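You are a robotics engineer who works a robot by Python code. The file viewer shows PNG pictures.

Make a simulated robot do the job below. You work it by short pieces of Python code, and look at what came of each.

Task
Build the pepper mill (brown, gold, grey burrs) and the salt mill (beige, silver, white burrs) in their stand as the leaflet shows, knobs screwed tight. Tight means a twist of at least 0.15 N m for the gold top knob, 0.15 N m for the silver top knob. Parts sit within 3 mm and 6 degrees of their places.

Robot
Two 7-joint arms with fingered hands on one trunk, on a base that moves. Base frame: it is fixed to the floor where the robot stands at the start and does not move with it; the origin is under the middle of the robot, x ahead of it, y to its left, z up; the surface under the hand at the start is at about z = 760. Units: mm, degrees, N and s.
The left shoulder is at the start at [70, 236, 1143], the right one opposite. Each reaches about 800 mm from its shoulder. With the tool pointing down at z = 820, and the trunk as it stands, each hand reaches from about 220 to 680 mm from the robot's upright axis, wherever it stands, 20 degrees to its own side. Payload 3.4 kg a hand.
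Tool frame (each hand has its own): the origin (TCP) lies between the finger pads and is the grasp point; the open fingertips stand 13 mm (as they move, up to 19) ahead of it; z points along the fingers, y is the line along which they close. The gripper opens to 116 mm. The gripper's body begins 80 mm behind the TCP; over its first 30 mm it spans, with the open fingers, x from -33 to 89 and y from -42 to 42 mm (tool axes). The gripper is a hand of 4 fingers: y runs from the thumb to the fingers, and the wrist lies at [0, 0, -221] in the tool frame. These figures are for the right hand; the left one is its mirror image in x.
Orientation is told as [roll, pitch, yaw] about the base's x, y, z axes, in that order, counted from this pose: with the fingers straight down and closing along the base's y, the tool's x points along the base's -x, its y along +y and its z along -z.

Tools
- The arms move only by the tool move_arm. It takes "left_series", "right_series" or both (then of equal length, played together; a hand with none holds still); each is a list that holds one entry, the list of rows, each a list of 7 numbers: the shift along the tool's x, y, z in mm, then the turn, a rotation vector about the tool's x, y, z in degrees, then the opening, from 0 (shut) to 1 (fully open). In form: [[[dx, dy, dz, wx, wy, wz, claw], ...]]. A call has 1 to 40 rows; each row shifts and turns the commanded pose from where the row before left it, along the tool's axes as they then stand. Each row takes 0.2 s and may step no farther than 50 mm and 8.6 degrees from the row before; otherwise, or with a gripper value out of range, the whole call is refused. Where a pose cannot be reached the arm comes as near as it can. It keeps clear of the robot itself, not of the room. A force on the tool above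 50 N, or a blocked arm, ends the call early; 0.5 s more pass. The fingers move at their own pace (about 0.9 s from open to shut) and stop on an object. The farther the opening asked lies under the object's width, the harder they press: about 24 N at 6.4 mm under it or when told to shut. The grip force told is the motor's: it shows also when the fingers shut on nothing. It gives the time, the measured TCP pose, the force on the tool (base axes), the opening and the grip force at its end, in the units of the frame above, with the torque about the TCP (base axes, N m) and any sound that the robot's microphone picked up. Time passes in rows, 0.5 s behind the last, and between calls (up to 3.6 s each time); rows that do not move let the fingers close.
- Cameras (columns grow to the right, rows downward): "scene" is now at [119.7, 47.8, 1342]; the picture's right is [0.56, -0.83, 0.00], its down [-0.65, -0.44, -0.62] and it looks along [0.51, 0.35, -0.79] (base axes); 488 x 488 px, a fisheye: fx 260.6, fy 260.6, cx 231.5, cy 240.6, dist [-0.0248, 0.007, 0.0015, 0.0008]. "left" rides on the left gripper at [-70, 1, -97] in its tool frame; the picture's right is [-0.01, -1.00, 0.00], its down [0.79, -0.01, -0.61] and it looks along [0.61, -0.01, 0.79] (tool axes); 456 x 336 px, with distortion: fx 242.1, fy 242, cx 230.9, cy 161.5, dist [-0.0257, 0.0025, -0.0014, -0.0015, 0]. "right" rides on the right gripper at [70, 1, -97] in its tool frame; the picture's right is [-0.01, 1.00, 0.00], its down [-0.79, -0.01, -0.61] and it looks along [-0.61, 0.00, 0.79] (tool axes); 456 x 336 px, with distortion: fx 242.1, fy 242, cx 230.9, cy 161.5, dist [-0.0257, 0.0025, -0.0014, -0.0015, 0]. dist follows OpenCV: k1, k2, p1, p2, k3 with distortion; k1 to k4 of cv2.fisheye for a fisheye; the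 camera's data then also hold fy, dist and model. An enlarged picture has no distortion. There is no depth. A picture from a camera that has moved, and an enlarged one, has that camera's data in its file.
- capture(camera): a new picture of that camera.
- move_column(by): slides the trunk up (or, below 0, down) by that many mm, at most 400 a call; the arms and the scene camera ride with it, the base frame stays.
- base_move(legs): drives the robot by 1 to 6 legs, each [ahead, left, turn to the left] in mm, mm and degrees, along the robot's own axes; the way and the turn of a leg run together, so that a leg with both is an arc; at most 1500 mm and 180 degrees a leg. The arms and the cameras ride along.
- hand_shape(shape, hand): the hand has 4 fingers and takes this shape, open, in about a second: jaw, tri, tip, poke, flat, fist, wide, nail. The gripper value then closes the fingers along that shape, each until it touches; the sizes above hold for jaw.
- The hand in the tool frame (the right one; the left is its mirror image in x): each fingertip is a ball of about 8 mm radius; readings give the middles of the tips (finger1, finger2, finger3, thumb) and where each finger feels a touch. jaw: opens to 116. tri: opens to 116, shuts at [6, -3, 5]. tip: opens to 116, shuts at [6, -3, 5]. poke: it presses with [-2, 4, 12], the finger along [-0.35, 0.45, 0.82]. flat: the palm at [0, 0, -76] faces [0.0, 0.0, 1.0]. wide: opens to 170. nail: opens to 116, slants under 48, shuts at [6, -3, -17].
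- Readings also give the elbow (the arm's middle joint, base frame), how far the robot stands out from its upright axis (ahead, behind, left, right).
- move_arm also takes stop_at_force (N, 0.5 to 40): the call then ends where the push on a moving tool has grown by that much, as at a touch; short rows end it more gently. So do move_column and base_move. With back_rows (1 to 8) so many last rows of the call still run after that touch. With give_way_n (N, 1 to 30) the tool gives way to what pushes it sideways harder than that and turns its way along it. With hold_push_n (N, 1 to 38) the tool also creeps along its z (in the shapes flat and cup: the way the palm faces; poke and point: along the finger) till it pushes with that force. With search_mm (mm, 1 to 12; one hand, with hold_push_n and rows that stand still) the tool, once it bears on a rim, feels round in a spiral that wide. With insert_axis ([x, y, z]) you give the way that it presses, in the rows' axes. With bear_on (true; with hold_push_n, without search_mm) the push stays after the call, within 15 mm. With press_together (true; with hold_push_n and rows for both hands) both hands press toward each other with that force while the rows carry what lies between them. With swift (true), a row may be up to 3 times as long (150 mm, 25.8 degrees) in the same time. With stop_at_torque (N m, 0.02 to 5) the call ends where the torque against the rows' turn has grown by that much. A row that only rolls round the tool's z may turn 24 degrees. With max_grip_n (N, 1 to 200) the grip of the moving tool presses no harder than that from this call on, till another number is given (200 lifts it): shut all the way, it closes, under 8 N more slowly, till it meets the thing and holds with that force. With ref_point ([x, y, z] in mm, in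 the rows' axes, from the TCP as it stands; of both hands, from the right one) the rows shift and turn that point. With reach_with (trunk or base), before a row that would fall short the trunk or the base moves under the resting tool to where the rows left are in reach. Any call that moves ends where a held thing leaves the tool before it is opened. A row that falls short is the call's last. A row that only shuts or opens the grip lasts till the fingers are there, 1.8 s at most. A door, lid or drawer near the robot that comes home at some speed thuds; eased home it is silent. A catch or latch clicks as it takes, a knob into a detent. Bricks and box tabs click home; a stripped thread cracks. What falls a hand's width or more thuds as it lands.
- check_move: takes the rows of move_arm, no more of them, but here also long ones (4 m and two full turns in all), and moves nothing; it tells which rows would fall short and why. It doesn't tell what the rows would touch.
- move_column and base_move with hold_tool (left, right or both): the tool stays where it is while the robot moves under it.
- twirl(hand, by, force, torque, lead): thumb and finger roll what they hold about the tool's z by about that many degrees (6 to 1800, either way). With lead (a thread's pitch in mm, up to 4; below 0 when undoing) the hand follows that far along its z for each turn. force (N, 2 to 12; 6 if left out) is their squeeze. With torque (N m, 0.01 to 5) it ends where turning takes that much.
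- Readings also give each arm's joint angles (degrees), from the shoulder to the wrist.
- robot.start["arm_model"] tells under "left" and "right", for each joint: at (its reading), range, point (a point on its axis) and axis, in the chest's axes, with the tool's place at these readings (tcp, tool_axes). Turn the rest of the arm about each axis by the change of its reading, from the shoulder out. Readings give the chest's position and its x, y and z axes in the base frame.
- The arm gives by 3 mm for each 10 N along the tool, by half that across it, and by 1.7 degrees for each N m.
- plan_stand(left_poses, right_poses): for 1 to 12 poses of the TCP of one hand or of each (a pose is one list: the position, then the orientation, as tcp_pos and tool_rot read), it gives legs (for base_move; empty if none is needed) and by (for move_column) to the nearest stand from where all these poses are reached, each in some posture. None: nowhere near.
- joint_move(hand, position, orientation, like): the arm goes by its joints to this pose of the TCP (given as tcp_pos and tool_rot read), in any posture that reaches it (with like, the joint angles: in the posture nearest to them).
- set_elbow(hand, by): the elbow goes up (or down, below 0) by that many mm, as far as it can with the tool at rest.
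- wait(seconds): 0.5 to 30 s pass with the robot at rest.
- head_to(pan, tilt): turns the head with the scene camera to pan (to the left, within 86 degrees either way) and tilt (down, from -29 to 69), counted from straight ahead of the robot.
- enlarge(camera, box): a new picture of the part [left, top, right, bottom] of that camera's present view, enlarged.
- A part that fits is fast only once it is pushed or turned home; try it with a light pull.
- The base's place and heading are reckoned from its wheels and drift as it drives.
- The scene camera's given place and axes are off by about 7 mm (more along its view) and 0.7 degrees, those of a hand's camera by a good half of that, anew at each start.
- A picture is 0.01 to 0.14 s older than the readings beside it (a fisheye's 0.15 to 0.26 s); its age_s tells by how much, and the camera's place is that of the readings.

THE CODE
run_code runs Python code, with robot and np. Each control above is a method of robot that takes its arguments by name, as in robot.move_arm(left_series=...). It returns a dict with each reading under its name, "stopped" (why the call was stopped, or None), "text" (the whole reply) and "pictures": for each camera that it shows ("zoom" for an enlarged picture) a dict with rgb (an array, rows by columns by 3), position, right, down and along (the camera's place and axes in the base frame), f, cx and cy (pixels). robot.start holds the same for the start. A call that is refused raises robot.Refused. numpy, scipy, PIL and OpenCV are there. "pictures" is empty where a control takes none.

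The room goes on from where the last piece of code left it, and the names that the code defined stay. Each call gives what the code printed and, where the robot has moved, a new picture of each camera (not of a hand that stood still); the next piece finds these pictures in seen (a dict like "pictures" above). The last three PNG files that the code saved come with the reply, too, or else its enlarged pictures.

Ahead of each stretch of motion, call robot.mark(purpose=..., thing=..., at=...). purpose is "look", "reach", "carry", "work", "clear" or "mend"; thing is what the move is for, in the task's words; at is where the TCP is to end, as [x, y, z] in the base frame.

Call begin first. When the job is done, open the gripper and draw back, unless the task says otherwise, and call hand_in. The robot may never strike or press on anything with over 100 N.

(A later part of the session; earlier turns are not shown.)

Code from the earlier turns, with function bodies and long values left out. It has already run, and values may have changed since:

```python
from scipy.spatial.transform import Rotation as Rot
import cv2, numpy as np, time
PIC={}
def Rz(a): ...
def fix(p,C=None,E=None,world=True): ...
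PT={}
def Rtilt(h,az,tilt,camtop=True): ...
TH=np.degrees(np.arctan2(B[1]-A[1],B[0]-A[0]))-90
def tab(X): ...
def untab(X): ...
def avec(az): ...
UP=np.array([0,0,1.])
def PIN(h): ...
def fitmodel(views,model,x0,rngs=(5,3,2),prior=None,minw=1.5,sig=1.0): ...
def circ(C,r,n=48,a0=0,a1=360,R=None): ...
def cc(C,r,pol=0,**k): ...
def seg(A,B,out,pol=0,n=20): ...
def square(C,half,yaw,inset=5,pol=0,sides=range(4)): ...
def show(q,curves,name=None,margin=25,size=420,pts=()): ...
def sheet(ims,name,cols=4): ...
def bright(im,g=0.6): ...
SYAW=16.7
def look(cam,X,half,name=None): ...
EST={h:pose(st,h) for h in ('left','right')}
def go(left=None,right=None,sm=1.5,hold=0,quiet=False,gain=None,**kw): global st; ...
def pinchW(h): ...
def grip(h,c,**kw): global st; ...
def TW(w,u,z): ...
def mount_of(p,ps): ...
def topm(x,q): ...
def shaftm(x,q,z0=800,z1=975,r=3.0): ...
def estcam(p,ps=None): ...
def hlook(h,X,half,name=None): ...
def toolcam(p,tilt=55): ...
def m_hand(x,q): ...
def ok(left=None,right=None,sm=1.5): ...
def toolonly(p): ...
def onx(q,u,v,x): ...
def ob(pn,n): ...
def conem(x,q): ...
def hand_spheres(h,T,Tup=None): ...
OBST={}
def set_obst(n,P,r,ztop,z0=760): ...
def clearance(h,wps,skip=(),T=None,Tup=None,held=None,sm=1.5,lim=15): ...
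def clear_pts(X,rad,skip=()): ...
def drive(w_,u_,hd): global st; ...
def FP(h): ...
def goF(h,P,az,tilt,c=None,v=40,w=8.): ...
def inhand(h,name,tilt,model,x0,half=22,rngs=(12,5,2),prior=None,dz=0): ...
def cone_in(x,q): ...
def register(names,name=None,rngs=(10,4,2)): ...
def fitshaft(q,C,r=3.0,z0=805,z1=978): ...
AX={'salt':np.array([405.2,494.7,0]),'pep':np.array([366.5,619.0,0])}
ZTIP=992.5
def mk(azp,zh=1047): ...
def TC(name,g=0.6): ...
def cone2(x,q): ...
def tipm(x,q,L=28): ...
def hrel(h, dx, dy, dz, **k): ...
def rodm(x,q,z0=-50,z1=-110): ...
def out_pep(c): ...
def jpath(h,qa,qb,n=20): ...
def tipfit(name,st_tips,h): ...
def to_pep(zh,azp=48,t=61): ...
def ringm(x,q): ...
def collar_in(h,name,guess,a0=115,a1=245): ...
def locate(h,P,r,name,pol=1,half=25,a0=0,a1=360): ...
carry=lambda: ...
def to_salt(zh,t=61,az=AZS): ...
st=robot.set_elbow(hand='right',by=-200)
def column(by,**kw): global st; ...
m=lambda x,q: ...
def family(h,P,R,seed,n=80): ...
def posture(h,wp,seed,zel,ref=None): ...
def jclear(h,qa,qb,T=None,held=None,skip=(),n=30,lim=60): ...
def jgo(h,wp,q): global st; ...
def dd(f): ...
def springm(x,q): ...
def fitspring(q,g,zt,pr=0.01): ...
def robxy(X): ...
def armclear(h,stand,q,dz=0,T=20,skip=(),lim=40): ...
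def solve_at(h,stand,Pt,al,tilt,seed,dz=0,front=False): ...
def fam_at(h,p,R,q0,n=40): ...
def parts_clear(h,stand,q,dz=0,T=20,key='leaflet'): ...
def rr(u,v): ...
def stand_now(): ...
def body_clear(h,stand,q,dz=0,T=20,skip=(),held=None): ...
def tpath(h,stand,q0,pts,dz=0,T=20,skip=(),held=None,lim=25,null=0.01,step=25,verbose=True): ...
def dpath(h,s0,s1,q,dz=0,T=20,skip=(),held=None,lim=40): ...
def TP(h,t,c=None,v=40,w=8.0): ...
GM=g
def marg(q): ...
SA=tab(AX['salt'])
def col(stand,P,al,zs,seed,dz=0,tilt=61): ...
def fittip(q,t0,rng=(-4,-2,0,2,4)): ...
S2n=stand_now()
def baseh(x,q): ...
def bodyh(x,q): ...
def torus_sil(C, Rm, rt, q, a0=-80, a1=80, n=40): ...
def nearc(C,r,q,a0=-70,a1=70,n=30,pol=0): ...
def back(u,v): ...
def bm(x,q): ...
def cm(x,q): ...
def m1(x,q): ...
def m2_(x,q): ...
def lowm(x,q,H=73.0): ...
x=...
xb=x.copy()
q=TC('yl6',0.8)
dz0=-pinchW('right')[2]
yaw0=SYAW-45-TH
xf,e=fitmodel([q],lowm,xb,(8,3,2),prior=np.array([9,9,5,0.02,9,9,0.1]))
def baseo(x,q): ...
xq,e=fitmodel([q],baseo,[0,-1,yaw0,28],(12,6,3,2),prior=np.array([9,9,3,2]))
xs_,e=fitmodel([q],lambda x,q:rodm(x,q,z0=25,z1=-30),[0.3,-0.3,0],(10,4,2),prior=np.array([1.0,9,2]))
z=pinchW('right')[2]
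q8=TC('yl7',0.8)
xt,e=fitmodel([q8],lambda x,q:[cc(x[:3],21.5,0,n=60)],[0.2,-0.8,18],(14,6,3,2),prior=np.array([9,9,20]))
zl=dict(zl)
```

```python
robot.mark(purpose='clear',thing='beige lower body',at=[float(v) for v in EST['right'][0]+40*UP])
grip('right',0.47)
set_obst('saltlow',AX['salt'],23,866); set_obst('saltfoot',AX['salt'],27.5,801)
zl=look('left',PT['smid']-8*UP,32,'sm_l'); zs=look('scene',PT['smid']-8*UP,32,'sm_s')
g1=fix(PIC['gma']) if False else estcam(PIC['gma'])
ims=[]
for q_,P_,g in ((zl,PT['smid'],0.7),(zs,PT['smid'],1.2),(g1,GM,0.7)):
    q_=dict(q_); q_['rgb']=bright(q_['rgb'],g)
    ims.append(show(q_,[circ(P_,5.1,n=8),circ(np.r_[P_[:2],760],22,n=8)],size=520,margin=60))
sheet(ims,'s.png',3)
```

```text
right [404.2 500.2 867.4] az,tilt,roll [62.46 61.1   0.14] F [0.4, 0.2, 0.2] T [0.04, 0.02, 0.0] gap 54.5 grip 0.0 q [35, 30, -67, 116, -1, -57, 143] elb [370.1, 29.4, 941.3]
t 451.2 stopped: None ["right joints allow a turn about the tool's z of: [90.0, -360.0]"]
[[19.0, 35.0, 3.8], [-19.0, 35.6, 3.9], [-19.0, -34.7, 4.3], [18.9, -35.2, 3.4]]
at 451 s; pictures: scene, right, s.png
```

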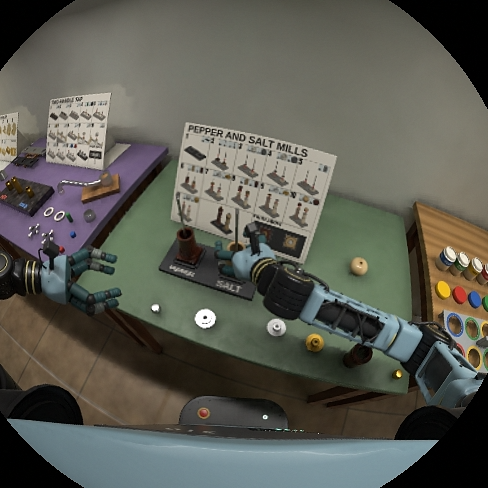

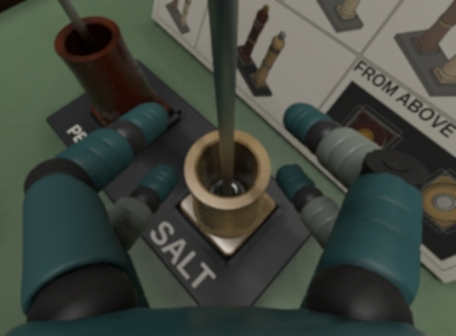

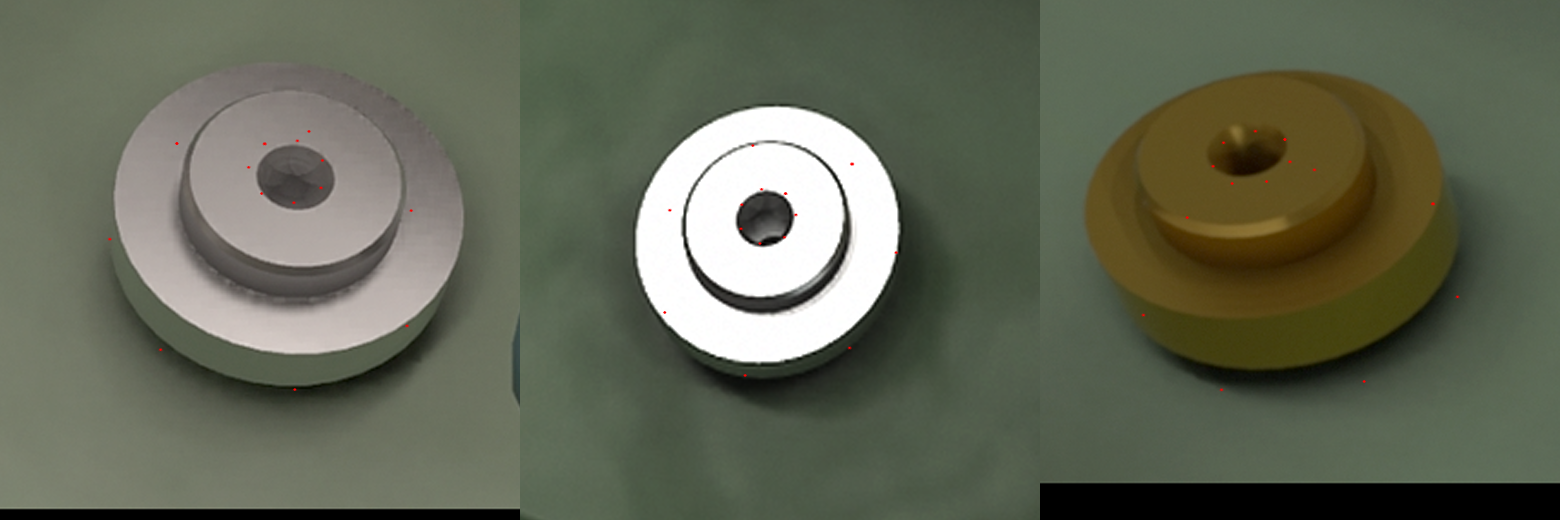

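```python
def midm(x,q):
    cx,cy,zt,rh,z1,R1,z2=x
    return [cc([cx,cy,zt],5.1,0,n=24),cc([cx,cy,zt],rh,0,n=40),nearc([cx,cy,zt-z1],R1,q,-130,130,n=50),nearc([cx,cy,zt-z2],R1,q,-60,60,n=24)]
ims=[]
for q_,P_,g in ((zl,PT['smid'],0.7),(g1,GM,0.6)):
    q_=dict(q_); q_['rgb']=bright(q_['rgb'],g)
    c,r,e=None,None,None
    x0=[P_[0],P_[1],779.4,13.8,7,22.7,15]
    xx,e=fitmodel([q_],lambda x,q:[cc([x[0],x[1],779.4],5.1,0,n=24)],x0[:2],(16,8,3),prior=np.array([9,9.]))
    xx,e=fitmodel([q_],midm,[xx[0],xx[1]]+x0[2:],(8,4,2),prior=np.array([9,9,0.01,2,3,2,3])); print(xx,e)
    ims.append(show(q_,midm(xx,q_),size=600,margin=40))
sheet(ims,'s.png',2)
```

```text
[253.71 472.95 779.4   13.97   6.    23.49  13.97] (0.09192284369661888, 1.0)
[757.8  526.15 779.4   15.49   6.06  23.46  14.19] (0.20927041487509776, 0.782608695652174)
at 451 s; pictures: s.png
```

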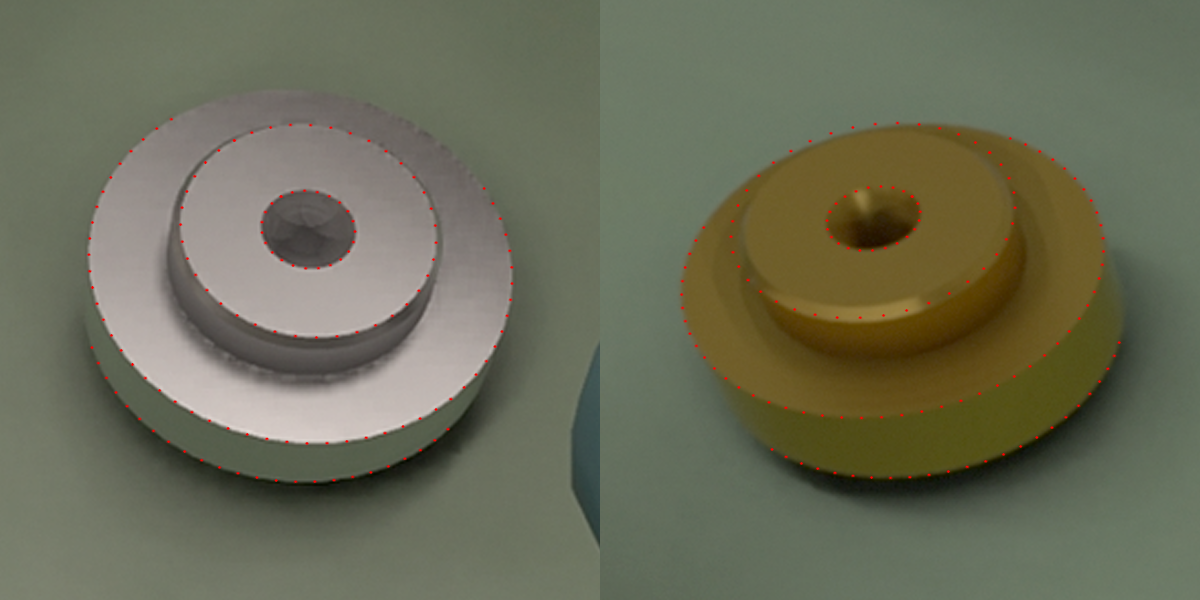

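```python
qR=st['right_joint angles']; M_=tab(PT['smid']); sa=tab(pinchW('right'))
al=62; a2=avec(al)
Pth=[(sa[0]-38,sa[1]-38,862,46,61),(120,478,852,55,61),(M_[0]-12*a2[0]+12,M_[1]-12*a2[1]-15,818,al,61),(M_[0]-10*a2[0],M_[1]-10*a2[1],795,al,61)]
q_=tpath('right',S2n,qR,Pth+[(M_[0],M_[1],769.4,al,61),(M_[0]+5,M_[1],830,al,61),(120,510,960,54,61),(190,510,1045,47,61),(SA[0],SA[1],1047,45,61)],T=37,skip=('saltspring','saltcone'),lim=30)
wr=[TP('right',Pth[0],0.47,v=22),TP('right',Pth[1],0.49,v=30),TP('right',Pth[2],0.5,v=30),TP('right',Pth[3],0.5,v=15)]
d=clearance('right',wr,skip=('saltspring','saltcone'),lim=30); good=ok(right=wr+[TP('right',(M_[0],M_[1],769.4,al,61))])
print(tab(pinchW('left')))
```

```text
[172, 481, 862, 46, 61] [29, 37, -65, 128, -2, -59, 141] err 0 elb [17, 44, 944]
   [120, 478, 852, 55, 61] [24, 42, -67, 133, -2, -53, 137] err 0 elb [-1, 21, 945]
   [67, 517, 818, 62, 61] [20, 35, -72, 128, -7, -49, 133] err 0 elb [-19, 46, 919]
   [56, 534, 795, 62, 61] [16, 30, -72, 123, -12, -47, 132] err 0 elb [-35, 62, 905]
   [61, 542, 769, 62, 61] [14, 28, -72, 117, -14, -42, 132] err 0 elb [-44, 71, 898]
   [66, 542, 830, 62, 61] [18, 28, -69, 126, -6, -52, 127] err 0 elb [-28, 76, 904]
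   [120, 510, 960, 54, 61] [28, 24, -54, 138, 10, -77, 124] err 0 elb [15, 101, 921]
   [190, 510, 1045, 47, 61] [42, 14, -43, 129, 19, -89, 121] err 0 elb [63, 155, 957]
   [211, 519, 1047, 45, 61] [44, 13, -43, 125, 18, -88, 121] err 0 elb [68, 165, 963]
   clear {'smid': (5, 4.0), 'saltshaft': (25, -0.7), 'saltlow': (10, -0.7), 'table': (1, 4.0)}
right clearance {'saltlow': (3.6, 0.0), 'smid': (13.4, 11.0), 'saltshaft': (23.2, 0.0), 'table': (27.0, 11.0)} of 11
11 rows: every row is in reach
[ -1.46 698.98 930.25]
at 451 s; pictures: scene
```

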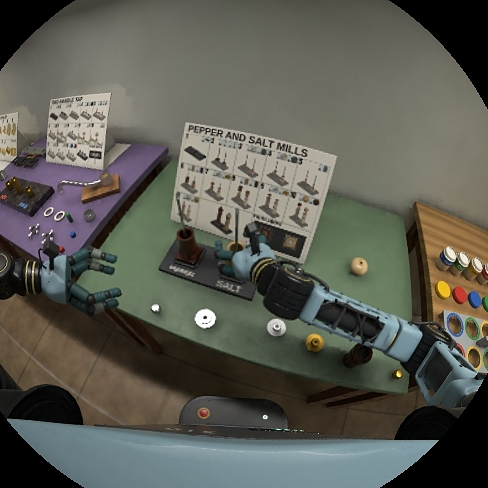

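```python
robot.mark(purpose='reach',thing='silver middle ring',at=[float(v) for v in TP('right',(M_[0],M_[1],769.4,al,61))['p']])
go(right=wr)
def midh(x,q):
    c=np.array(x[:3])
    return [cc(c,5.1,0,n=24),cc(c,13.97,0,n=40),cc(c-6*UP,23.5,0,n=60),cc(c-14*UP,23.5,0,a0=135,a1=225,n=20)]
def fitmid(q,c0,zs=2.0):
    best=None
    for dx in (-2,0,2):
        for dy in (-2,0,2):
            x,e=fitmodel([q],midh,[c0[0]+dx,c0[1]+dy,c0[2]],(10,5,2),prior=np.array([9,9,zs]))
            if best is None or e[1]>best[1][1]: best=(x,e)
    return best
hlook('right',PT['smid']-8*UP,36,'sm1'); q=TC('sm1',0.9)
c0=(PT['smid']-pinchW('right'))@Rz(al+TH); print(c0)
x,e=fitmid(q,c0); print(x,e)
show(q,midh(x,q),'s.png',size=600,margin=90);
```

```text
right meas-cmd [-0.47 -0.26  1.16] [-0.04 -0.24 -0.14]
right [252.3 468.7 815.2] az,tilt,roll [79.33 61.    0.24] F [0.1, 0.3, 0.1] T [-0.01, 0.0, 0.0] gap 57.3 grip 0.0 q [22, 32, -79, 124, -15, -49, 140] elb [334.3, -2.0, 916.4]
t 453.8 stopped: None ["right joints allow a turn about the tool's z of: [110.0, -360.0]"]
[ 10.17  -0.17 -16.16]
[ 10.12   0.81 -15.73] (0.2899129366104815, 0.9236111111111112)
at 454 s; pictures: scene, right, s.png
```

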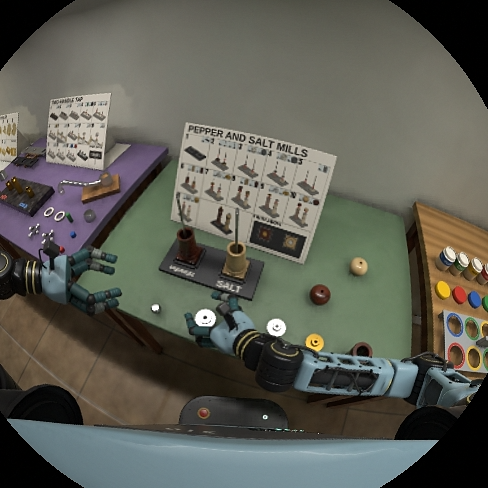

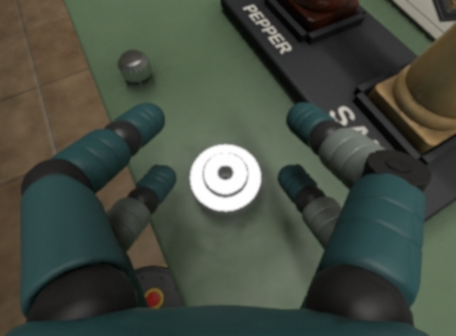

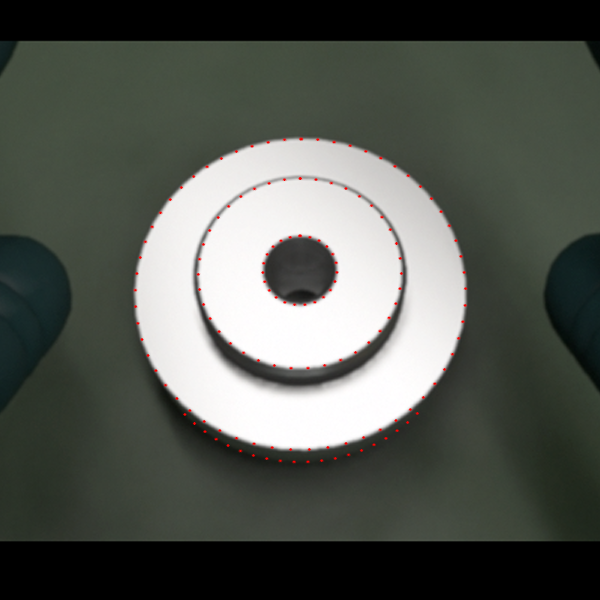

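```python
go(right=[hrel('right',8,1.2,-14,v=18),hrel('right',9.3,1.2,-25.5,v=10)],stop_at_force=2.5)
print(pinchW('right'))
hlook('right',pinchW('right'),36,'sm2'); q=TC('sm2',0.9)
x,e=fitmid(q,(0.8,-0.4,9.8)); print(x,e)
show(q,midh(x,q),'s.png',size=600,margin=110,pts=[np.zeros(3)]);
```

```text
right meas-cmd [-0.96  0.01 -0.22] [-0.01 -0.07  0.02]
right [252.1 478.2 788.9] az,tilt,roll [79.44 61.    0.19] F [-0.2, -0.9, -0.5] T [0.0, -0.01, 0.01] gap 57.3 grip 0.0 q [21, 29, -79, 118, -17, -45, 141] elb [321.7, -0.6, 909.9]
t 455.5 stopped: None ["right joints allow a turn about the tool's z of: [110.0, -360.0]"]
[253.44 472.69 770.02]
[-0.17 -0.89  9.61] (0.26961263406035724, 0.8680555555555556)
at 456 s; pictures: scene, right, s.png
```

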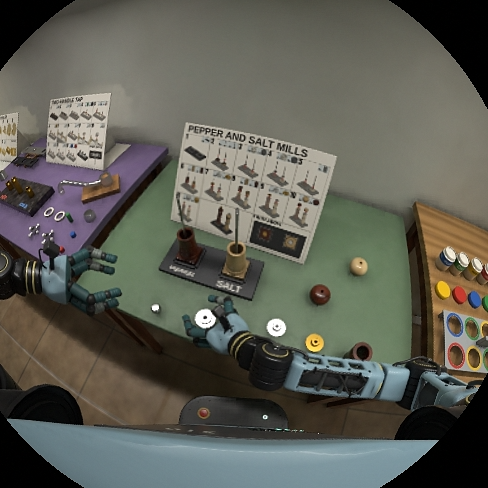

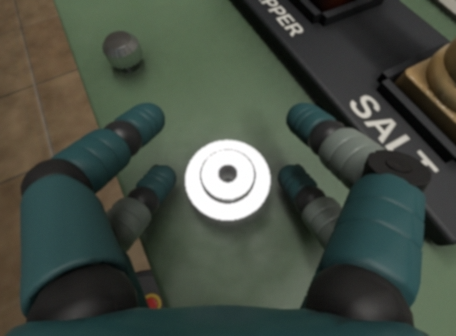

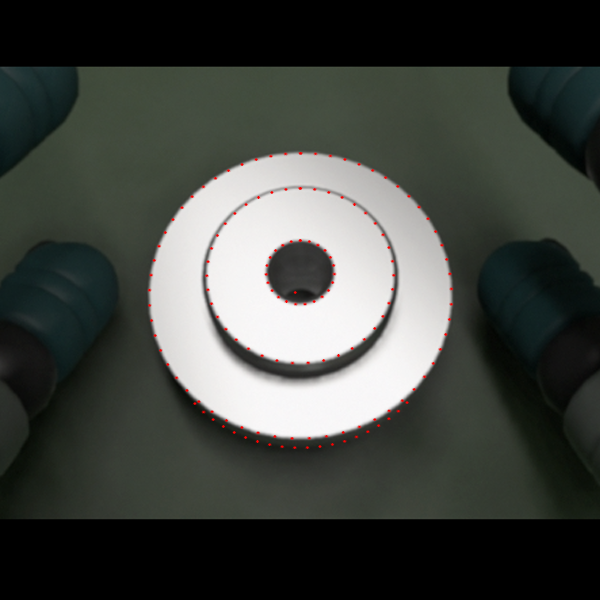

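```python
def midt(x,q):
    # centre of the disc (3), tilt about y and x in degrees
    R=Rot.from_rotvec(np.radians([x[4],x[3],0])).as_matrix(); n=R[:,2]; c=np.array(x[:3])
    return [cc(c+10*n,5.1,0,n=24,R=R),cc(c+10*n,13.97,0,n=40,R=R),cc(c+4*n,23.5,0,n=60,R=R)]
def fitmidt(q,x0): return fitmodel([q],midt,x0,(12,6,3,2),prior=np.array([9,9,5,15,15]))
grip('right',0.25,max_grip_n=8)
hlook('right',pinchW('right'),36,'sm3'); q=TC('sm3',0.9)
x,e=fitmidt(q,[-0.5,-0.7,-0.3,0,0]); print(x,e)
show(q,midt(x,q),'s.png',size=500,margin=110,pts=[np.zeros(3)]);
m_=tab(pinchW('right'))
if e[1]>0.7 and abs(x[3])<4 and abs(x[4])<4 and st['right_grasp_force']>5:
    robot.mark(purpose='carry',thing='silver middle ring',at=[float(v) for v in TP('right',(SA[0],SA[1],870,45,61))['p']])
    Pc=[(m_[0],m_[1],800,al,61),(85,530,880,59,61),(125,512,975,53,61),(185,510,1050,47,61),(SA[0],SA[1],1052,45,61)]
    go(right=[TP('right',Pc[0],v=18)]+[TP('right',t,v=38) for t in Pc[1:-1]]+[TP('right',Pc[-1],v=15)])
    OBST.pop('smid',None)
    hlook('right',pinchW('right')-30*UP,45,'sm4'); q=TC('sm4',0.8)
    x,e=fitmidt(q,x); print(x,e)
    t0=(AX['salt']+ZTIP*UP-pinchW('right'))@Rz(45+TH); print(t0)
    show(q,midt(x,q)+[circ(t0,2,n=12),circ(t0-126*UP,21.5,n=24)],'s2.png',size=800,margin=60,pts=[np.zeros(3)]);
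```

```text
right [252.2 478.  788.6] az,tilt,roll [79.33 60.9   0.24] F [0.2, 0.5, 0.1] T [-0.01, 0.0, 0.03] gap 34.9 grip 7.7 q [21, 30, -79, 118, -17, -45, 141] elb [321.7, -0.6, 909.9]
t 460.7 stopped: None ['right_touch: [-, [-18.8, 23.5, 4.1], [-18.6, -23.2, 4.8], -]', "right joints allow a turn about the tool's z of: [110.0, -360.0]"]
[[19.3, 17.5, 1.9], [-19.2, 27.8, 5.2], [-18.9, -29.4, 5.6], [18.9, -21.8, 2.7]]
[ 0.03 -0.33 -0.14 -0.4   0.12] (0.1852695539694687, 0.9831932773109243)
right meas-cmd [ 1.51 -0.18 -0.24] [0.07 0.13 0.06]
right [ 407.3  500.8 1070.8] az,tilt,roll [62.74 61.   -0.15] F [0.6, -0.9, -0.1] T [0.02, 0.01, 0.02] gap 34.6 grip 8.0 q [54, 21, -51, 126, 25, -84, 132] elb [414.0, 96.1, 1001.7]
t 463.9 stopped: None ['right_touch: [-, [-19.1, 22.5, 3.7], [-18.5, -23.2, 5.1], -]', "right joints allow a turn about the tool's z of: [70.0, -360.0]"]
[ 0.18 -0.3  -0.31 -0.44  0.47] (0.17314394285578133, 0.975609756097561)
[ -0.27   0.69 -59.38]
at 464 s; pictures: scene, right, s.png, s2.png
```

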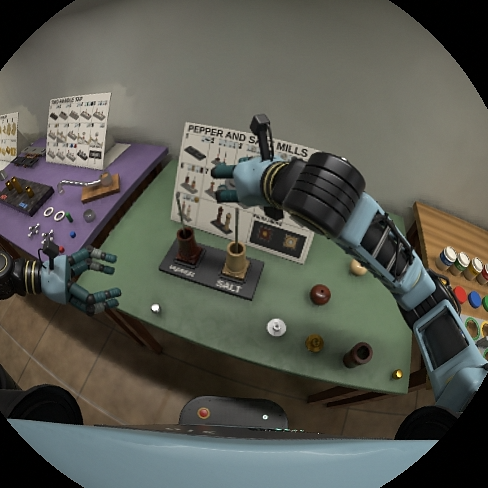

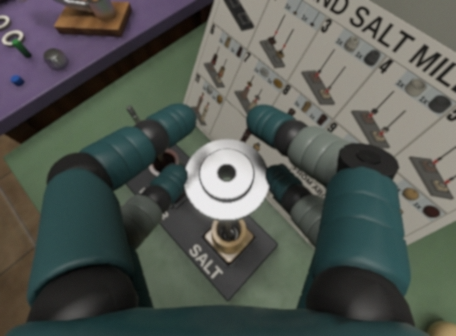

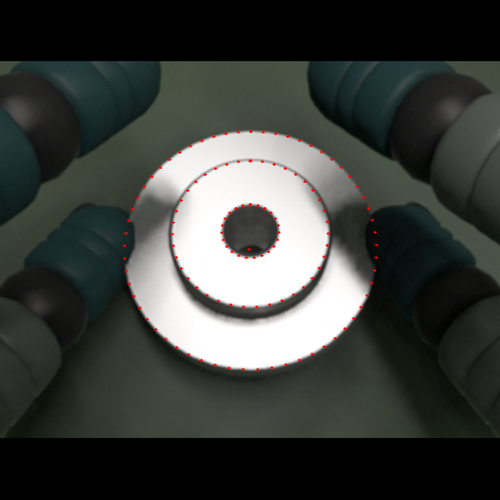

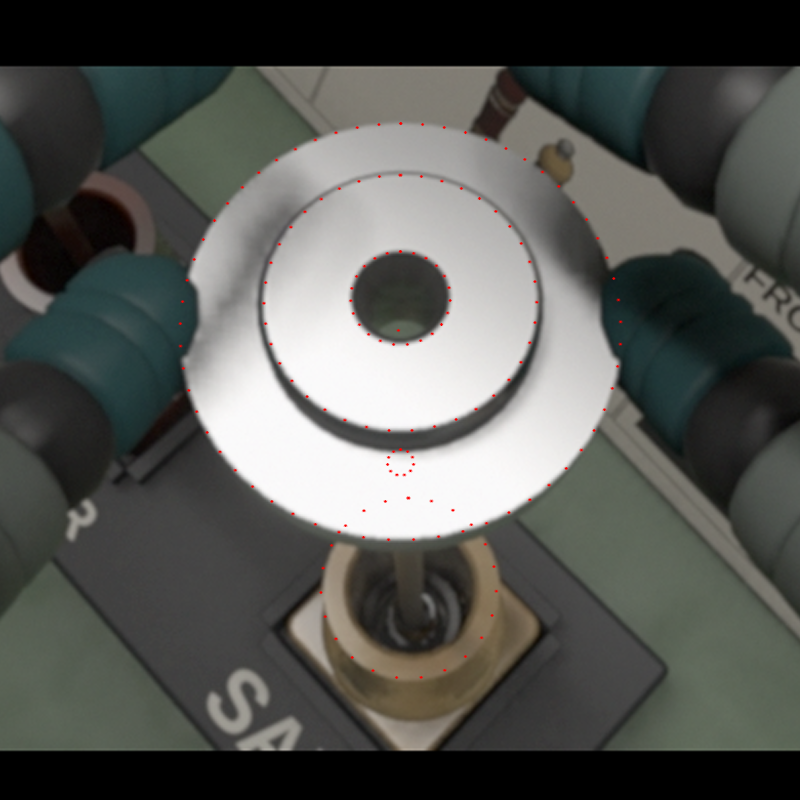

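```python
xm=x.copy()
def axis_below(q,ztop,r,g=(0,-0.3),a=65):
    zt=ztop-pinchW('right')[2]
    best=None
    for dx in (-2,0,2):
        x,e=fitmodel([q],lambda x,q:[cc(x[:3],r,0,a0=180-a,a1=180+a,n=40)],[g[0]+dx,g[1],zt],(8,4,2),prior=np.array([9,9,0.3]))
        if best is None or e[1]>best[1][1]: best=(x,e)
    return best
xa,e=axis_below(q,866.2,21.5,a=90); print(xa,e)
d=xa[:2]-xm[:2]
z=pinchW('right')[2]
go(right=[hrel('right',d[0],d[1],-20,v=20),hrel('right',d[0],d[1],1006.5-z,v=15)])
print(pinchW('right'))
hlook('right',pinchW('right')-40*UP,50,'sm5'); q=TC('sm5',0.8)
x,e=fitmidt(q,xm); print(x,e)
xa,e=axis_below(q,866.2,21.5,a=70); print(xa,e)
show(q,midt(x,q)+[cc(xa,21.5)],'s2.png',size=900,margin=60,pts=[np.zeros(3)]);
```

```text
[  -0.94   -0.01 -185.67] (0.12146134994310169, 0.925)
right meas-cmd [ 1.43 -0.02  0.96] [0.03 0.06 0.03]
right [ 407.2  500.  1026.5] az,tilt,roll [62.74 61.   -0.15] F [-0.5, -0.3, -0.2] T [0.01, -0.01, 0.02] gap 34.6 grip 7.9 q [49, 24, -55, 126, 20, -79, 134] elb [406.5, 77.9, 983.9]
t 465.4 stopped: None ['right_touch: [-, [-18.6, 23.0, 4.2], [-18.4, -22.7, 5.4], -]', "right joints allow a turn about the tool's z of: [70.0, -360.0]"]
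[ 405.51  493.75 1006.74]
[ 0.19 -0.3  -0.29 -0.52  0.49] (0.20455570962899366, 0.9758064516129032)
[  -0.15    0.61 -140.54] (0.10121133623851467, 1.0)
at 465 s; pictures: scene, right, s2.png
```

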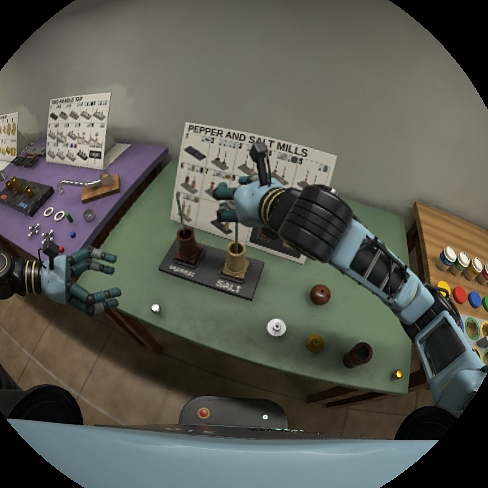

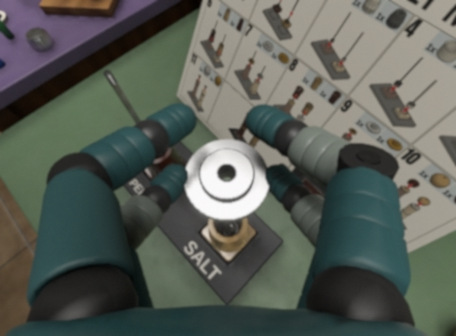

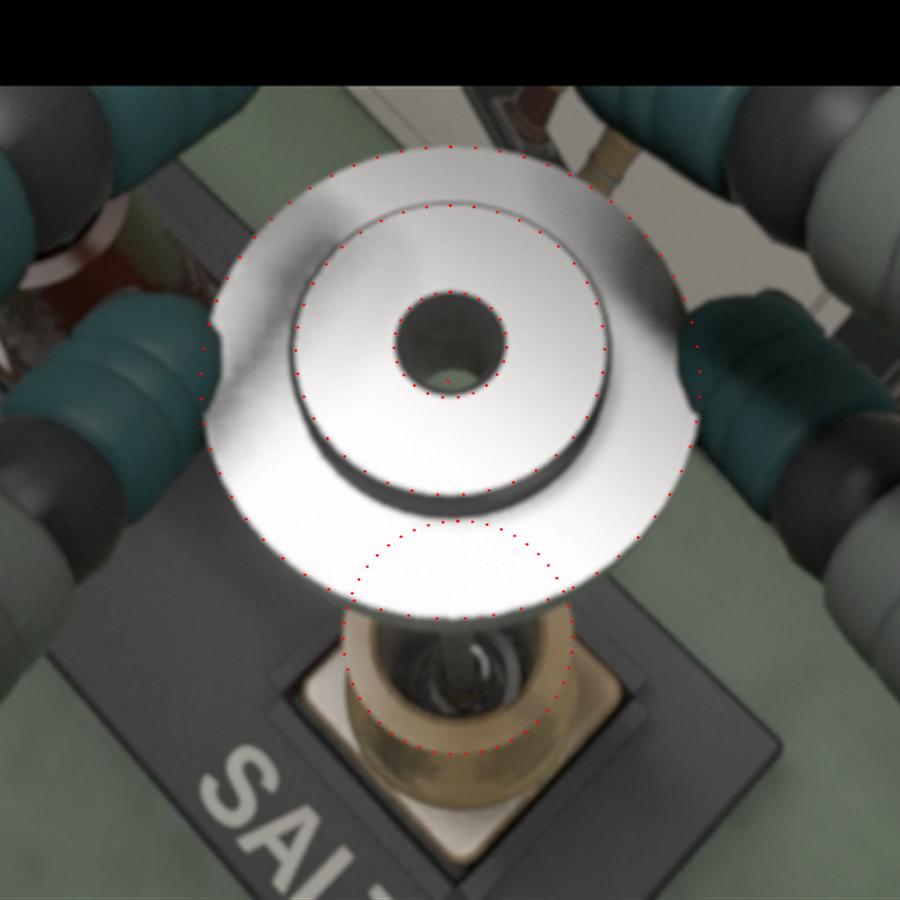

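```python
go(right=[hrel('right',-0.2,0.9,-2,v=6),hrel('right',-0.2,0.9,-14,v=6),hrel('right',-0.2,0.9,-32,v=12)],stop_at_force=2)
print(pinchW('right'))
hlook('right',pinchW('right')-20*UP,50,'sm6'); q=TC('sm6',0.8)
x,e=fitmidt(q,xm); print(x,e)
xa,e=axis_below(q,866.2,21.5,a=55); print(xa,e)
show(q,midt(x,q)+[cc(xa,21.5)],'s2.png',size=800,margin=60,pts=[np.zeros(3)]);
```

```text
right meas-cmd [ 0.56  0.45 -0.58] [0.05 0.09 0.21]
right [405.8 500.7 993.2] az,tilt,roll [62.96 61.   -0.19] F [0.1, 0.5, -0.7] T [0.02, -0.02, 0.01] gap 34.6 grip 8.4 q [45, 26, -57, 126, 16, -74, 134] elb [395.9, 64.0, 971.1]
t 467.3 stopped: None ['right_touch: [-, [-18.9, 23.4, 3.9], [-17.9, -23.0, 6.0], -]', "right joints allow a turn about the tool's z of: [80.0, -360.0]"]
[404.76 494.1  974.59]
[ 0.21 -0.29 -0.28 -0.63  0.51] (0.19808038998033736, 0.9354838709677419)
[   0.53   -0.36 -108.4 ] (0.08355355676298239, 1.0)
at 467 s; pictures: scene, right, s2.png
```

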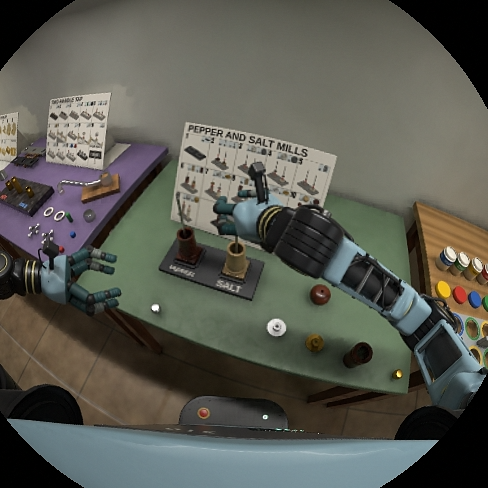

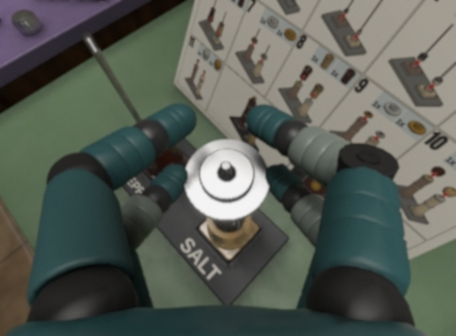

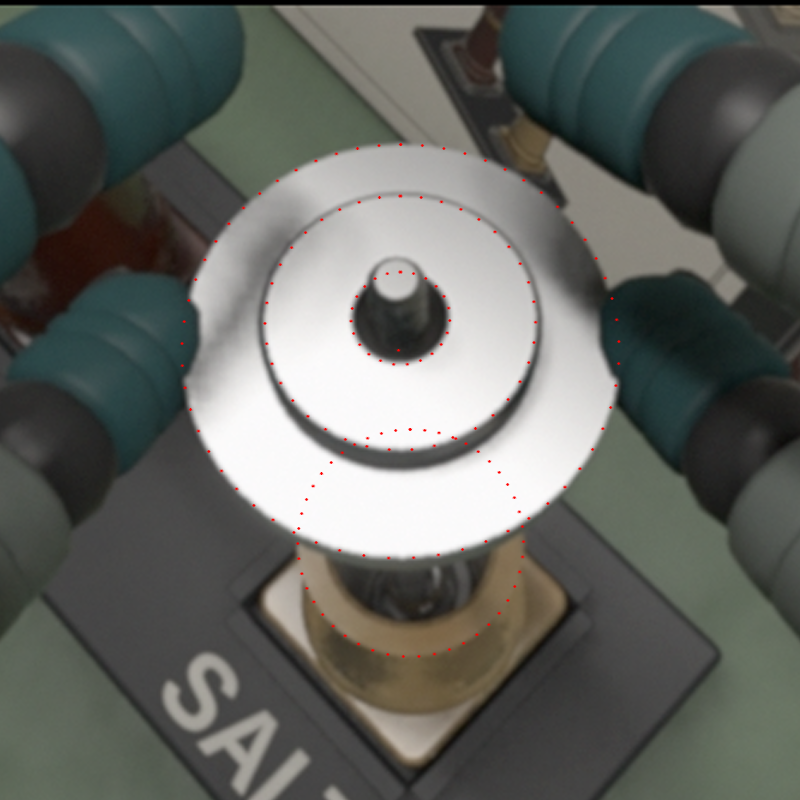

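```python
z=pinchW('right')[2]
go(right=[hrel('right',0.3,0,882-z,v=25),hrel('right',0.3,0,867-z,v=6)],stop_at_force=3)
print(pinchW('right'))
hlook('right',pinchW('right')-20*UP,50,'sm7'); q=TC('sm7',0.8)
x,e=fitmidt(q,xm); print(x,e,'disc mid z',x[2]+pinchW('right')[2])
zl=look('left',AX['salt']+862*UP,40,'sm8')
zl=dict(zl); zl['rgb']=bright(zl['rgb'],0.7)
sheet([show(q,midt(x,q),size=650,margin=140),show(zl,[circ(AX['salt']+866.2*UP,23.5,n=24),circ(AX['salt']+874.2*UP,23.5,n=24)],size=650,margin=90)],'s.png',2)
```

```text
right meas-cmd [-0.31 -0.53  0.  ] [-0.08  0.07 -0.03]
right [405.2 500.1 888.8] az,tilt,roll [62.74 60.9  -0.15] F [1.1, 0.7, 0.6] T [-0.02, 0.04, 0.0] gap 34.7 grip 8.2 q [34, 29, -63, 119, 2, -59, 138] elb [367.1, 33.8, 940.6]
t 472.5 stopped: stopped in row 8 (right hand): the force on the tool changed by as much as was asked; the commanded pose now lies on the row's line, as far along as the tool got ['right_touch: [-, [-18.8, 22.4, 3.9], [-17.7, -23.5, 5.7], -]', "right joints allow a turn about the tool's z of: [80.0, -360.0]", "stopped in row 8 (right hand): the force on the tool changed by as much as was asked; the commanded pose now lies on the row's line, as far along as the tool got"]
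[404.81 494.23 869.76]
[ 0.13 -0.34  0.25 -0.33  0.45] (0.15847135507211052, 0.9464285714285714) disc mid z 870.0093000721903
at 472 s; pictures: scene, right, s.png
```

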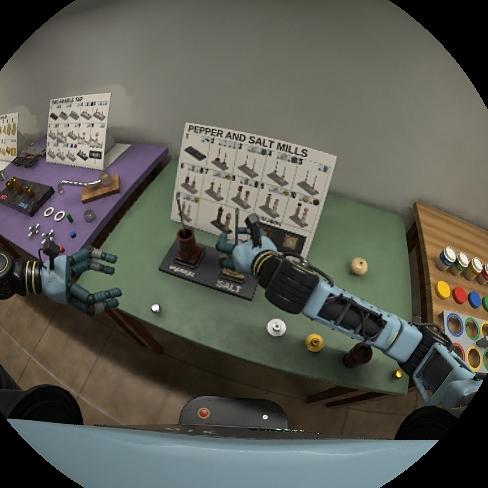

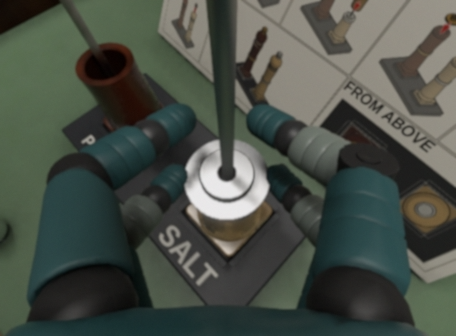

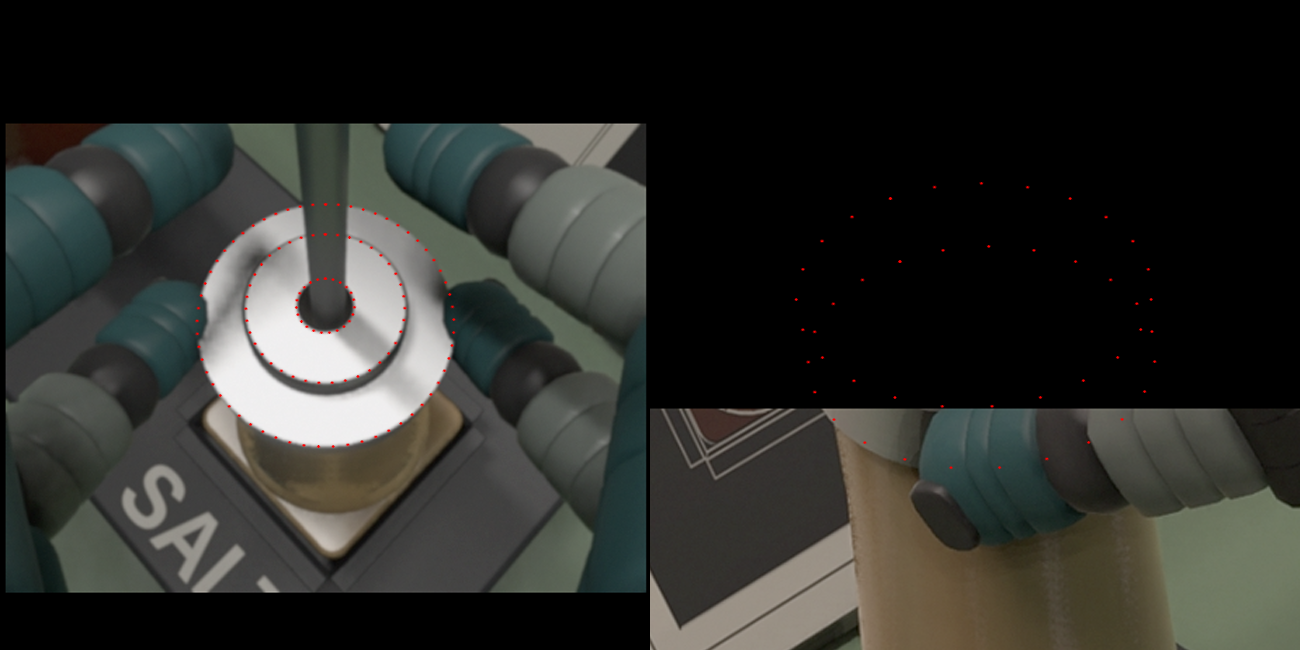

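```python
robot.mark(purpose='clear',thing='silver middle ring',at=[float(v) for v in EST['right'][0]+40*UP])
grip('right',0.5)
set_obst('saltmid',AX['salt'],23.5,874)
hlook('right',pinchW('right')-20*UP,50,'sm9'); q=TC('sm9',0.8)
x,e=fitmidt(q,xm); print(x,e,'disc mid z',x[2]+pinchW('right')[2])
GM=np.array([757.6,525.9,779.4]); YU=untab([576.8,345.8,825.4]); set_obst('gmid',GM,23.5,773.4); set_obst('yup',YU,24,825.4)
G_=tab(GM); print(G_)
for tilt in (55,61,68):
    for al in (30,35,40,45,50,55):
        R=Rtilt('right',al+TH,tilt); p=np.r_[GM[:2],769.6]-R@PIN('right')
        H=hand_spheres('right',35.5); X=p+H[:,:3]@R.T
        o=clear_pts(X,H[:,3],('gmid',))
        print(tilt,al,{k:round(float(v),1) for k,v in o.items() if v<25})
print(hand_spheres('right',35.5)[:12].round(1))
```

```text
right [405.3 500.1 888.6] az,tilt,roll [62.74 60.9  -0.15] F [-0.2, 0.5, -0.5] T [0.01, 0.0, 0.0] gap 57.6 grip 0.0 q [34, 29, -63, 119, 2, -59, 138] elb [370.1, 32.9, 937.4]
t 473.4 stopped: None ["right joints allow a turn about the tool's z of: [80.0, -360.0]"]
[[19.2, 36.6, 5.1], [-19.1, 36.9, 5.4], [-18.5, -37.0, 4.2], [18.7, -37.3, 5.6]]
[ 0.24 -0.22  0.42 -0.49  0.29] (0.16219738353125923, 0.9821428571428571) disc mid z 870.1761835066247
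[556.52 444.6  779.4 ]
55 30 {'yup': 3.4, 'leaflet': -37.0, 'table': 1.6}
55 35 {'yup': 1.4, 'leaflet': -29.1, 'table': 1.6}
55 40 {'yup': 0.6, 'leaflet': -19.5, 'table': 1.6}
55 45 {'yup': 1.2, 'leaflet': -7.3, 'table': 1.6}
55 50 {'yup': 1.7, 'leaflet': 5.9, 'table': 1.6}
55 55 {'yup': 1.6, 'leaflet': 19.5, 'table': 1.6}
61 30 {'yup': 3.4, 'leaflet': -37.6, 'table': 1.6}
61 35 {'yup': 0.9, 'leaflet': -28.6, 'table': 1.6}
61 40 {'yup': -0.3, 'leaflet': -15.6, 'table': 1.6}
61 45 {'yup': -0.2, 'leaflet': -1.2, 'table': 1.6}
61 50 {'yup': 0.1, 'leaflet': 13.7, 'table': 1.6}
61 55 {'yup': -0.1, 'table': 1.6}
68 30 {'yup': 3.6, 'leaflet': -35.6, 'table': 1.6}
68 35 {'yup': 0.6, 'leaflet': -23.3, 'table': 1.6}
68 40 {'yup': -1.1, 'leaflet': -7.9, 'table': 1.6}
68 45 {'yup': -1.4, 'leaflet': 8.1, 'table': 1.6}
68 50 {'yup': -1.3, 'leaflet': 24.3, 'table': 1.6}
68 55 {'yup': -1.8, 'table': 1.6}
[[ 19.   35.5   5.    8. ]
 [ 19.   36.9   1.    8.1]
 [ 19.   38.3  -3.    8.2]
 [ 19.   39.8  -7.    8.4]
 [ 19.   41.2 -11.    8.5]
 [ 19.   45.1 -16.5   9.2]
 [ 19.   49.  -22.   10. ]
 [ 19.   52.9 -27.5  10.8]
 [ 19.   56.8 -33.   11.5]
 [ 19.   49.6 -44.   11.4]
 [ 19.   42.4 -55.   11.2]
 [ 19.   35.2 -66.   11.1]]
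at 473 s; pictures: scene, right, 849_zoom.png
```

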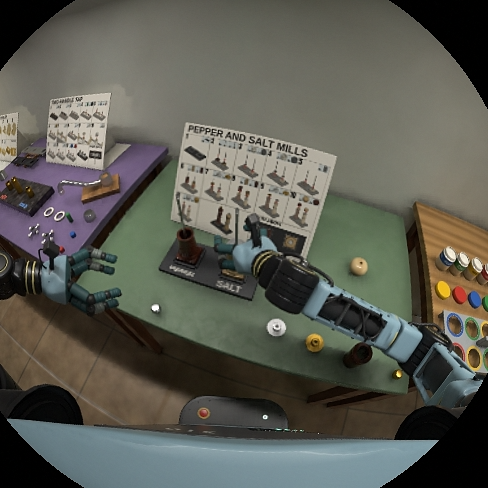

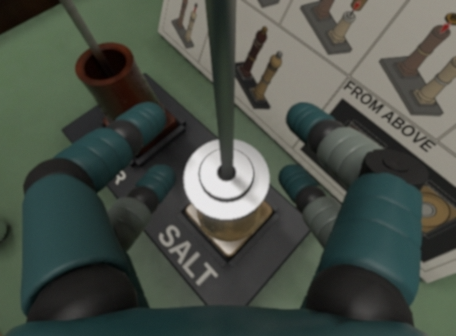

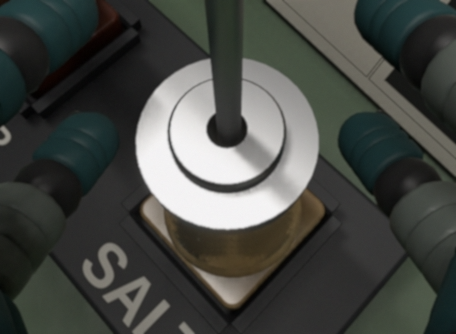

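```python
qR=st['right_joint angles']; sa=tab(pinchW('right')); S2n=stand_now()
SF=(-160,335,22)
Pth=[(sa[0]-32,sa[1]-32,884,45,61),(215,400,890,42,61),(320,290,885,38,61),(428,253,868,37.7,61)]
q_=tpath('right',S2n,qR,Pth,T=37,skip=('saltspring','saltcone'),lim=30)
dpath('right',S2n,SF,q_,T=37,lim=50); dpath('left',S2n,SF,st['left_joint angles'],T=37,lim=90)
Y_=tab(YU)
q2=tpath('right',SF,q_,[(Y_[0]-14,Y_[1]-14,845,45,61),(Y_[0],Y_[1],809,45,61),(Y_[0]-3,Y_[1]-3,835,45,61),(480,220,850,28,61),(375,100,835,8,61),(375,100,809,8,61),(368,99,850,8,61),(470,260,870,42,61),(545,425,815,58,61),(G_[0],G_[1],769.6,58,61)],T=37,skip=('yup','gmid'),lim=30)
wr=[TP('right',Pth[0],0.5,v=22)]+[TP('right',t,0.52,v=42) for t in Pth[1:]]
d=clearance('right',wr,skip=('saltspring','saltcone'),lim=30); good=ok(right=wr)
```

```text
[178, 486, 884, 45, 61] [29, 34, -61, 129, 1, -63, 138] err 0 elb [19, 58, 939]
   [215, 400, 890, 42, 61] [23, 52, -50, 134, 9, -54, 138] err 0 elb [-1, -19, 978]
   [320, 290, 885, 38, 61] [23, 68, -42, 120, 30, -32, 130] err 0 elb [-12, -68, 1040]
   [428, 253, 868, 38, 61] [42, 60, -54, 91, 63, -23, 96] err 0 elb [31, -36, 1038]
   clear {'saltshaft': (27, -0.5), 'saltlow': (16, -0.5), 'saltmid': (13, -0.5), 'leaflet': (25, 2.4)}
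right drive: end pinch [543. 311. 868.] elb [ 185.  -25. 1038.] {'yup': (48, np.float64(1.0)), 'leaflet': (35, np.float64(0.2))}
left drive: end pinch [ 57. 697. 933.] elb [-359.  787. 1180.] {}
   [563, 332, 845, 45, 61] [45, 52, -56, 82, 65, -22, 90] err 0 elb [199, 5, 1022]
   [577, 346, 809, 45, 61] [46, 46, -59, 71, 71, -18, 81] err 0 elb [207, 34, 1009]
   [574, 343, 835, 45, 61] [46, 49, -57, 77, 67, -21, 86] err 0 elb [206, 22, 1017]
   [480, 220, 850, 28, 61] [-1, 71, -20, 114, 17, -30, 145] err 0 elb [111, -87, 1042]
   [375, 100, 835, 8, 61] [-54, 45, 25, 135, -2, -37, 147] err 0 elb [-59, -97, 1012]
   [375, 100, 809, 8, 61] [-50, 40, 20, 131, -4, -34, 144] err 0 elb [-68, -82, 991]
   [368, 99, 850, 8, 61] [-55, 40, 28, 138, 4, -38, 139] err 0 elb [-76, -89, 1005]
   [470, 260, 870, 42, 61] [8, 72, -25, 113, 45, -23, 115] err 0 elb [123, -84, 1051]
   [545, 425, 815, 58, 61] [44, 35, -49, 68, 83, -28, 56] err 0 elb [209, 77, 986]
   [557, 445, 770, 58, 61] [45, 24, -46, 51, 91, -27, 38] err 0 elb [208, 125, 974]
   clear {'yhead': (24, 5.0), 'leaflet': (30, 8.0), 'table': (2, 9.0), 'wall': (16, 1.0)}
right clearance {'saltmid': (5.4, 0.0), 'saltlow': (6.4, 0.0), 'leaflet': (23.1, 10.75), 'saltshaft': (24.3, 0.0)} of 13
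13 rows: every row is in reach
at 473 s; pictures: scene
```

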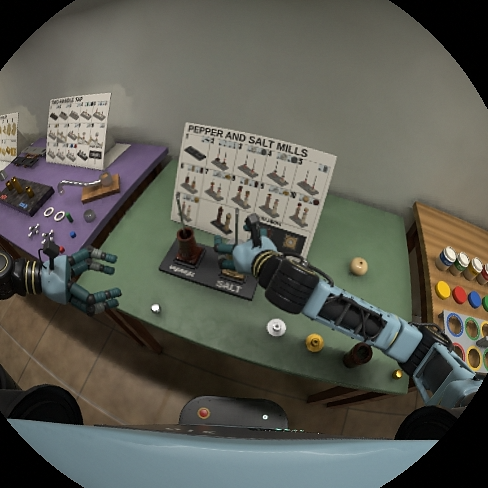

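```python
after=[(Y_[0]-14,Y_[1]-14,845,45,61),(Y_[0],Y_[1],809,45,61),(Y_[0]-3,Y_[1]-3,835,45,61),(480,220,850,28,61),(385,110,835,8,61),(385,110,809,8,61),(378,109,850,8,61),(470,260,870,42,61),(545,425,815,58,61),(G_[0],G_[1],769.6,58,61)]
Pth=[(sa[0]-26,sa[1]-26,895,45,61),(215,440,985,42,61),(320,290,965,36,61),(428,253,868,37.7,61)]
q_=tpath('right',S2n,qR,Pth,T=37,skip=('saltspring','saltcone'),lim=30)
q1_=tpath('right',S2n,qR,[(sa[0]-32,sa[1]-32,884,45,61),(190,440,890,44,61)],T=37,skip=('saltspring','saltcone'),lim=30)
wp=TP('right',(428,253,868,37.7,61))
qb=posture('right',wp,[20,35,-10,91,63,-43,70],960)
jclear('right',q1_,qb,T=37)
dpath('right',S2n,SF,qb,T=37,lim=50)
q2=tpath('right',SF,qb,after,T=37,skip=('yup','gmid'),lim=30)
```

```text
[184, 492, 895, 45, 61] [31, 33, -61, 128, 3, -64, 137] err 0 elb [26, 66, 942]
   [215, 440, 985, 42, 61] [37, 38, -47, 136, 21, -74, 132] err 0 elb [48, 43, 974]
   [320, 290, 965, 36, 61] [23, 65, -26, 126, 42, -47, 122] err 0 elb [-8, -64, 1036]
   [428, 253, 868, 38, 61] [32, 54, -38, 91, 62, -29, 89] err 0 elb [21, -25, 1007]
   clear {'saltshaft': (17, 0.6), 'saltlow': (18, -0.5), 'saltmid': (13, -0.5), 'leaflet': (28, 2.7)}
   [178, 486, 884, 45, 61] [29, 34, -61, 129, 1, -63, 138] err 0 elb [19, 58, 939]
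   [190, 440, 890, 44, 61] [26, 44, -56, 134, 5, -59, 138] err 0 elb [9, 13, 957]
   clear {'saltshaft': (27, -0.5), 'saltlow': (16, -0.5), 'saltmid': (13, -0.5)}
right posture [ 21.  43. -18.  93.  57. -40.  79.] elbow [  8.   2. 960.]
joint path clearance {'saltshaft': (38, 0.07), 'saltlow': (37, 0.1), 'saltmid': (34, 0.07), 'leaflet': (-10, 0.73), 'nbtable': (52, 0.0), 'nbthings': (32, 0.0)} tilt 55.0 61.0 roll 3.0
right drive: end pinch [539. 311. 869.] elb [152.  11. 961.] {'leaflet': (33, np.float64(0.3)), 'nbthings': (30, np.float64(0.2))}
   [563, 332, 845, 45, 61] [27, 37, -23, 82, 58, -37, 73] err 0 elb [168, 42, 956]
   [577, 346, 809, 45, 61] [31, 32, -25, 71, 61, -33, 65] err 0 elb [176, 67, 952]
   [574, 343, 835, 45, 61] [30, 34, -24, 77, 58, -36, 70] err 0 elb [176, 58, 956]
   [480, 220, 850, 28, 61] [-9, 44, 2, 114, 31, -40, 105] err 0 elb [61, -37, 943]
   [385, 110, 835, 8, 61] [-38, 23, 23, 134, 13, -42, 112] err 0 elb [-88, -18, 932]
   [385, 110, 809, 8, 61] [-38, 20, 21, 130, 11, -37, 110] err 0 elb [-93, -8, 926]
   [378, 109, 850, 8, 61] [-39, 22, 25, 137, 15, -44, 110] err 0 elb [-94, -16, 933]
   [470, 260, 870, 42, 61] [-4, 51, -3, 113, 52, -38, 89] err 0 elb [88, -50, 969]
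   [545, 425, 815, 58, 61] [36, 27, -31, 68, 71, -37, 52] err 0 elb [189, 100, 956]
   [557, 445, 770, 58, 61] [40, 19, -30, 51, 78, -33, 36] err 0 elb [194, 141, 957]
   clear {'yhead': (21, 5.0), 'leaflet': (30, 8.0), 'table': (2, 9.0), 'nbtable': (26, 3.5), 'nbthings': (4, 3.2), 'wall': (16, 1.0)}
at 473 s; pictures: none, as the robot has not moved
```

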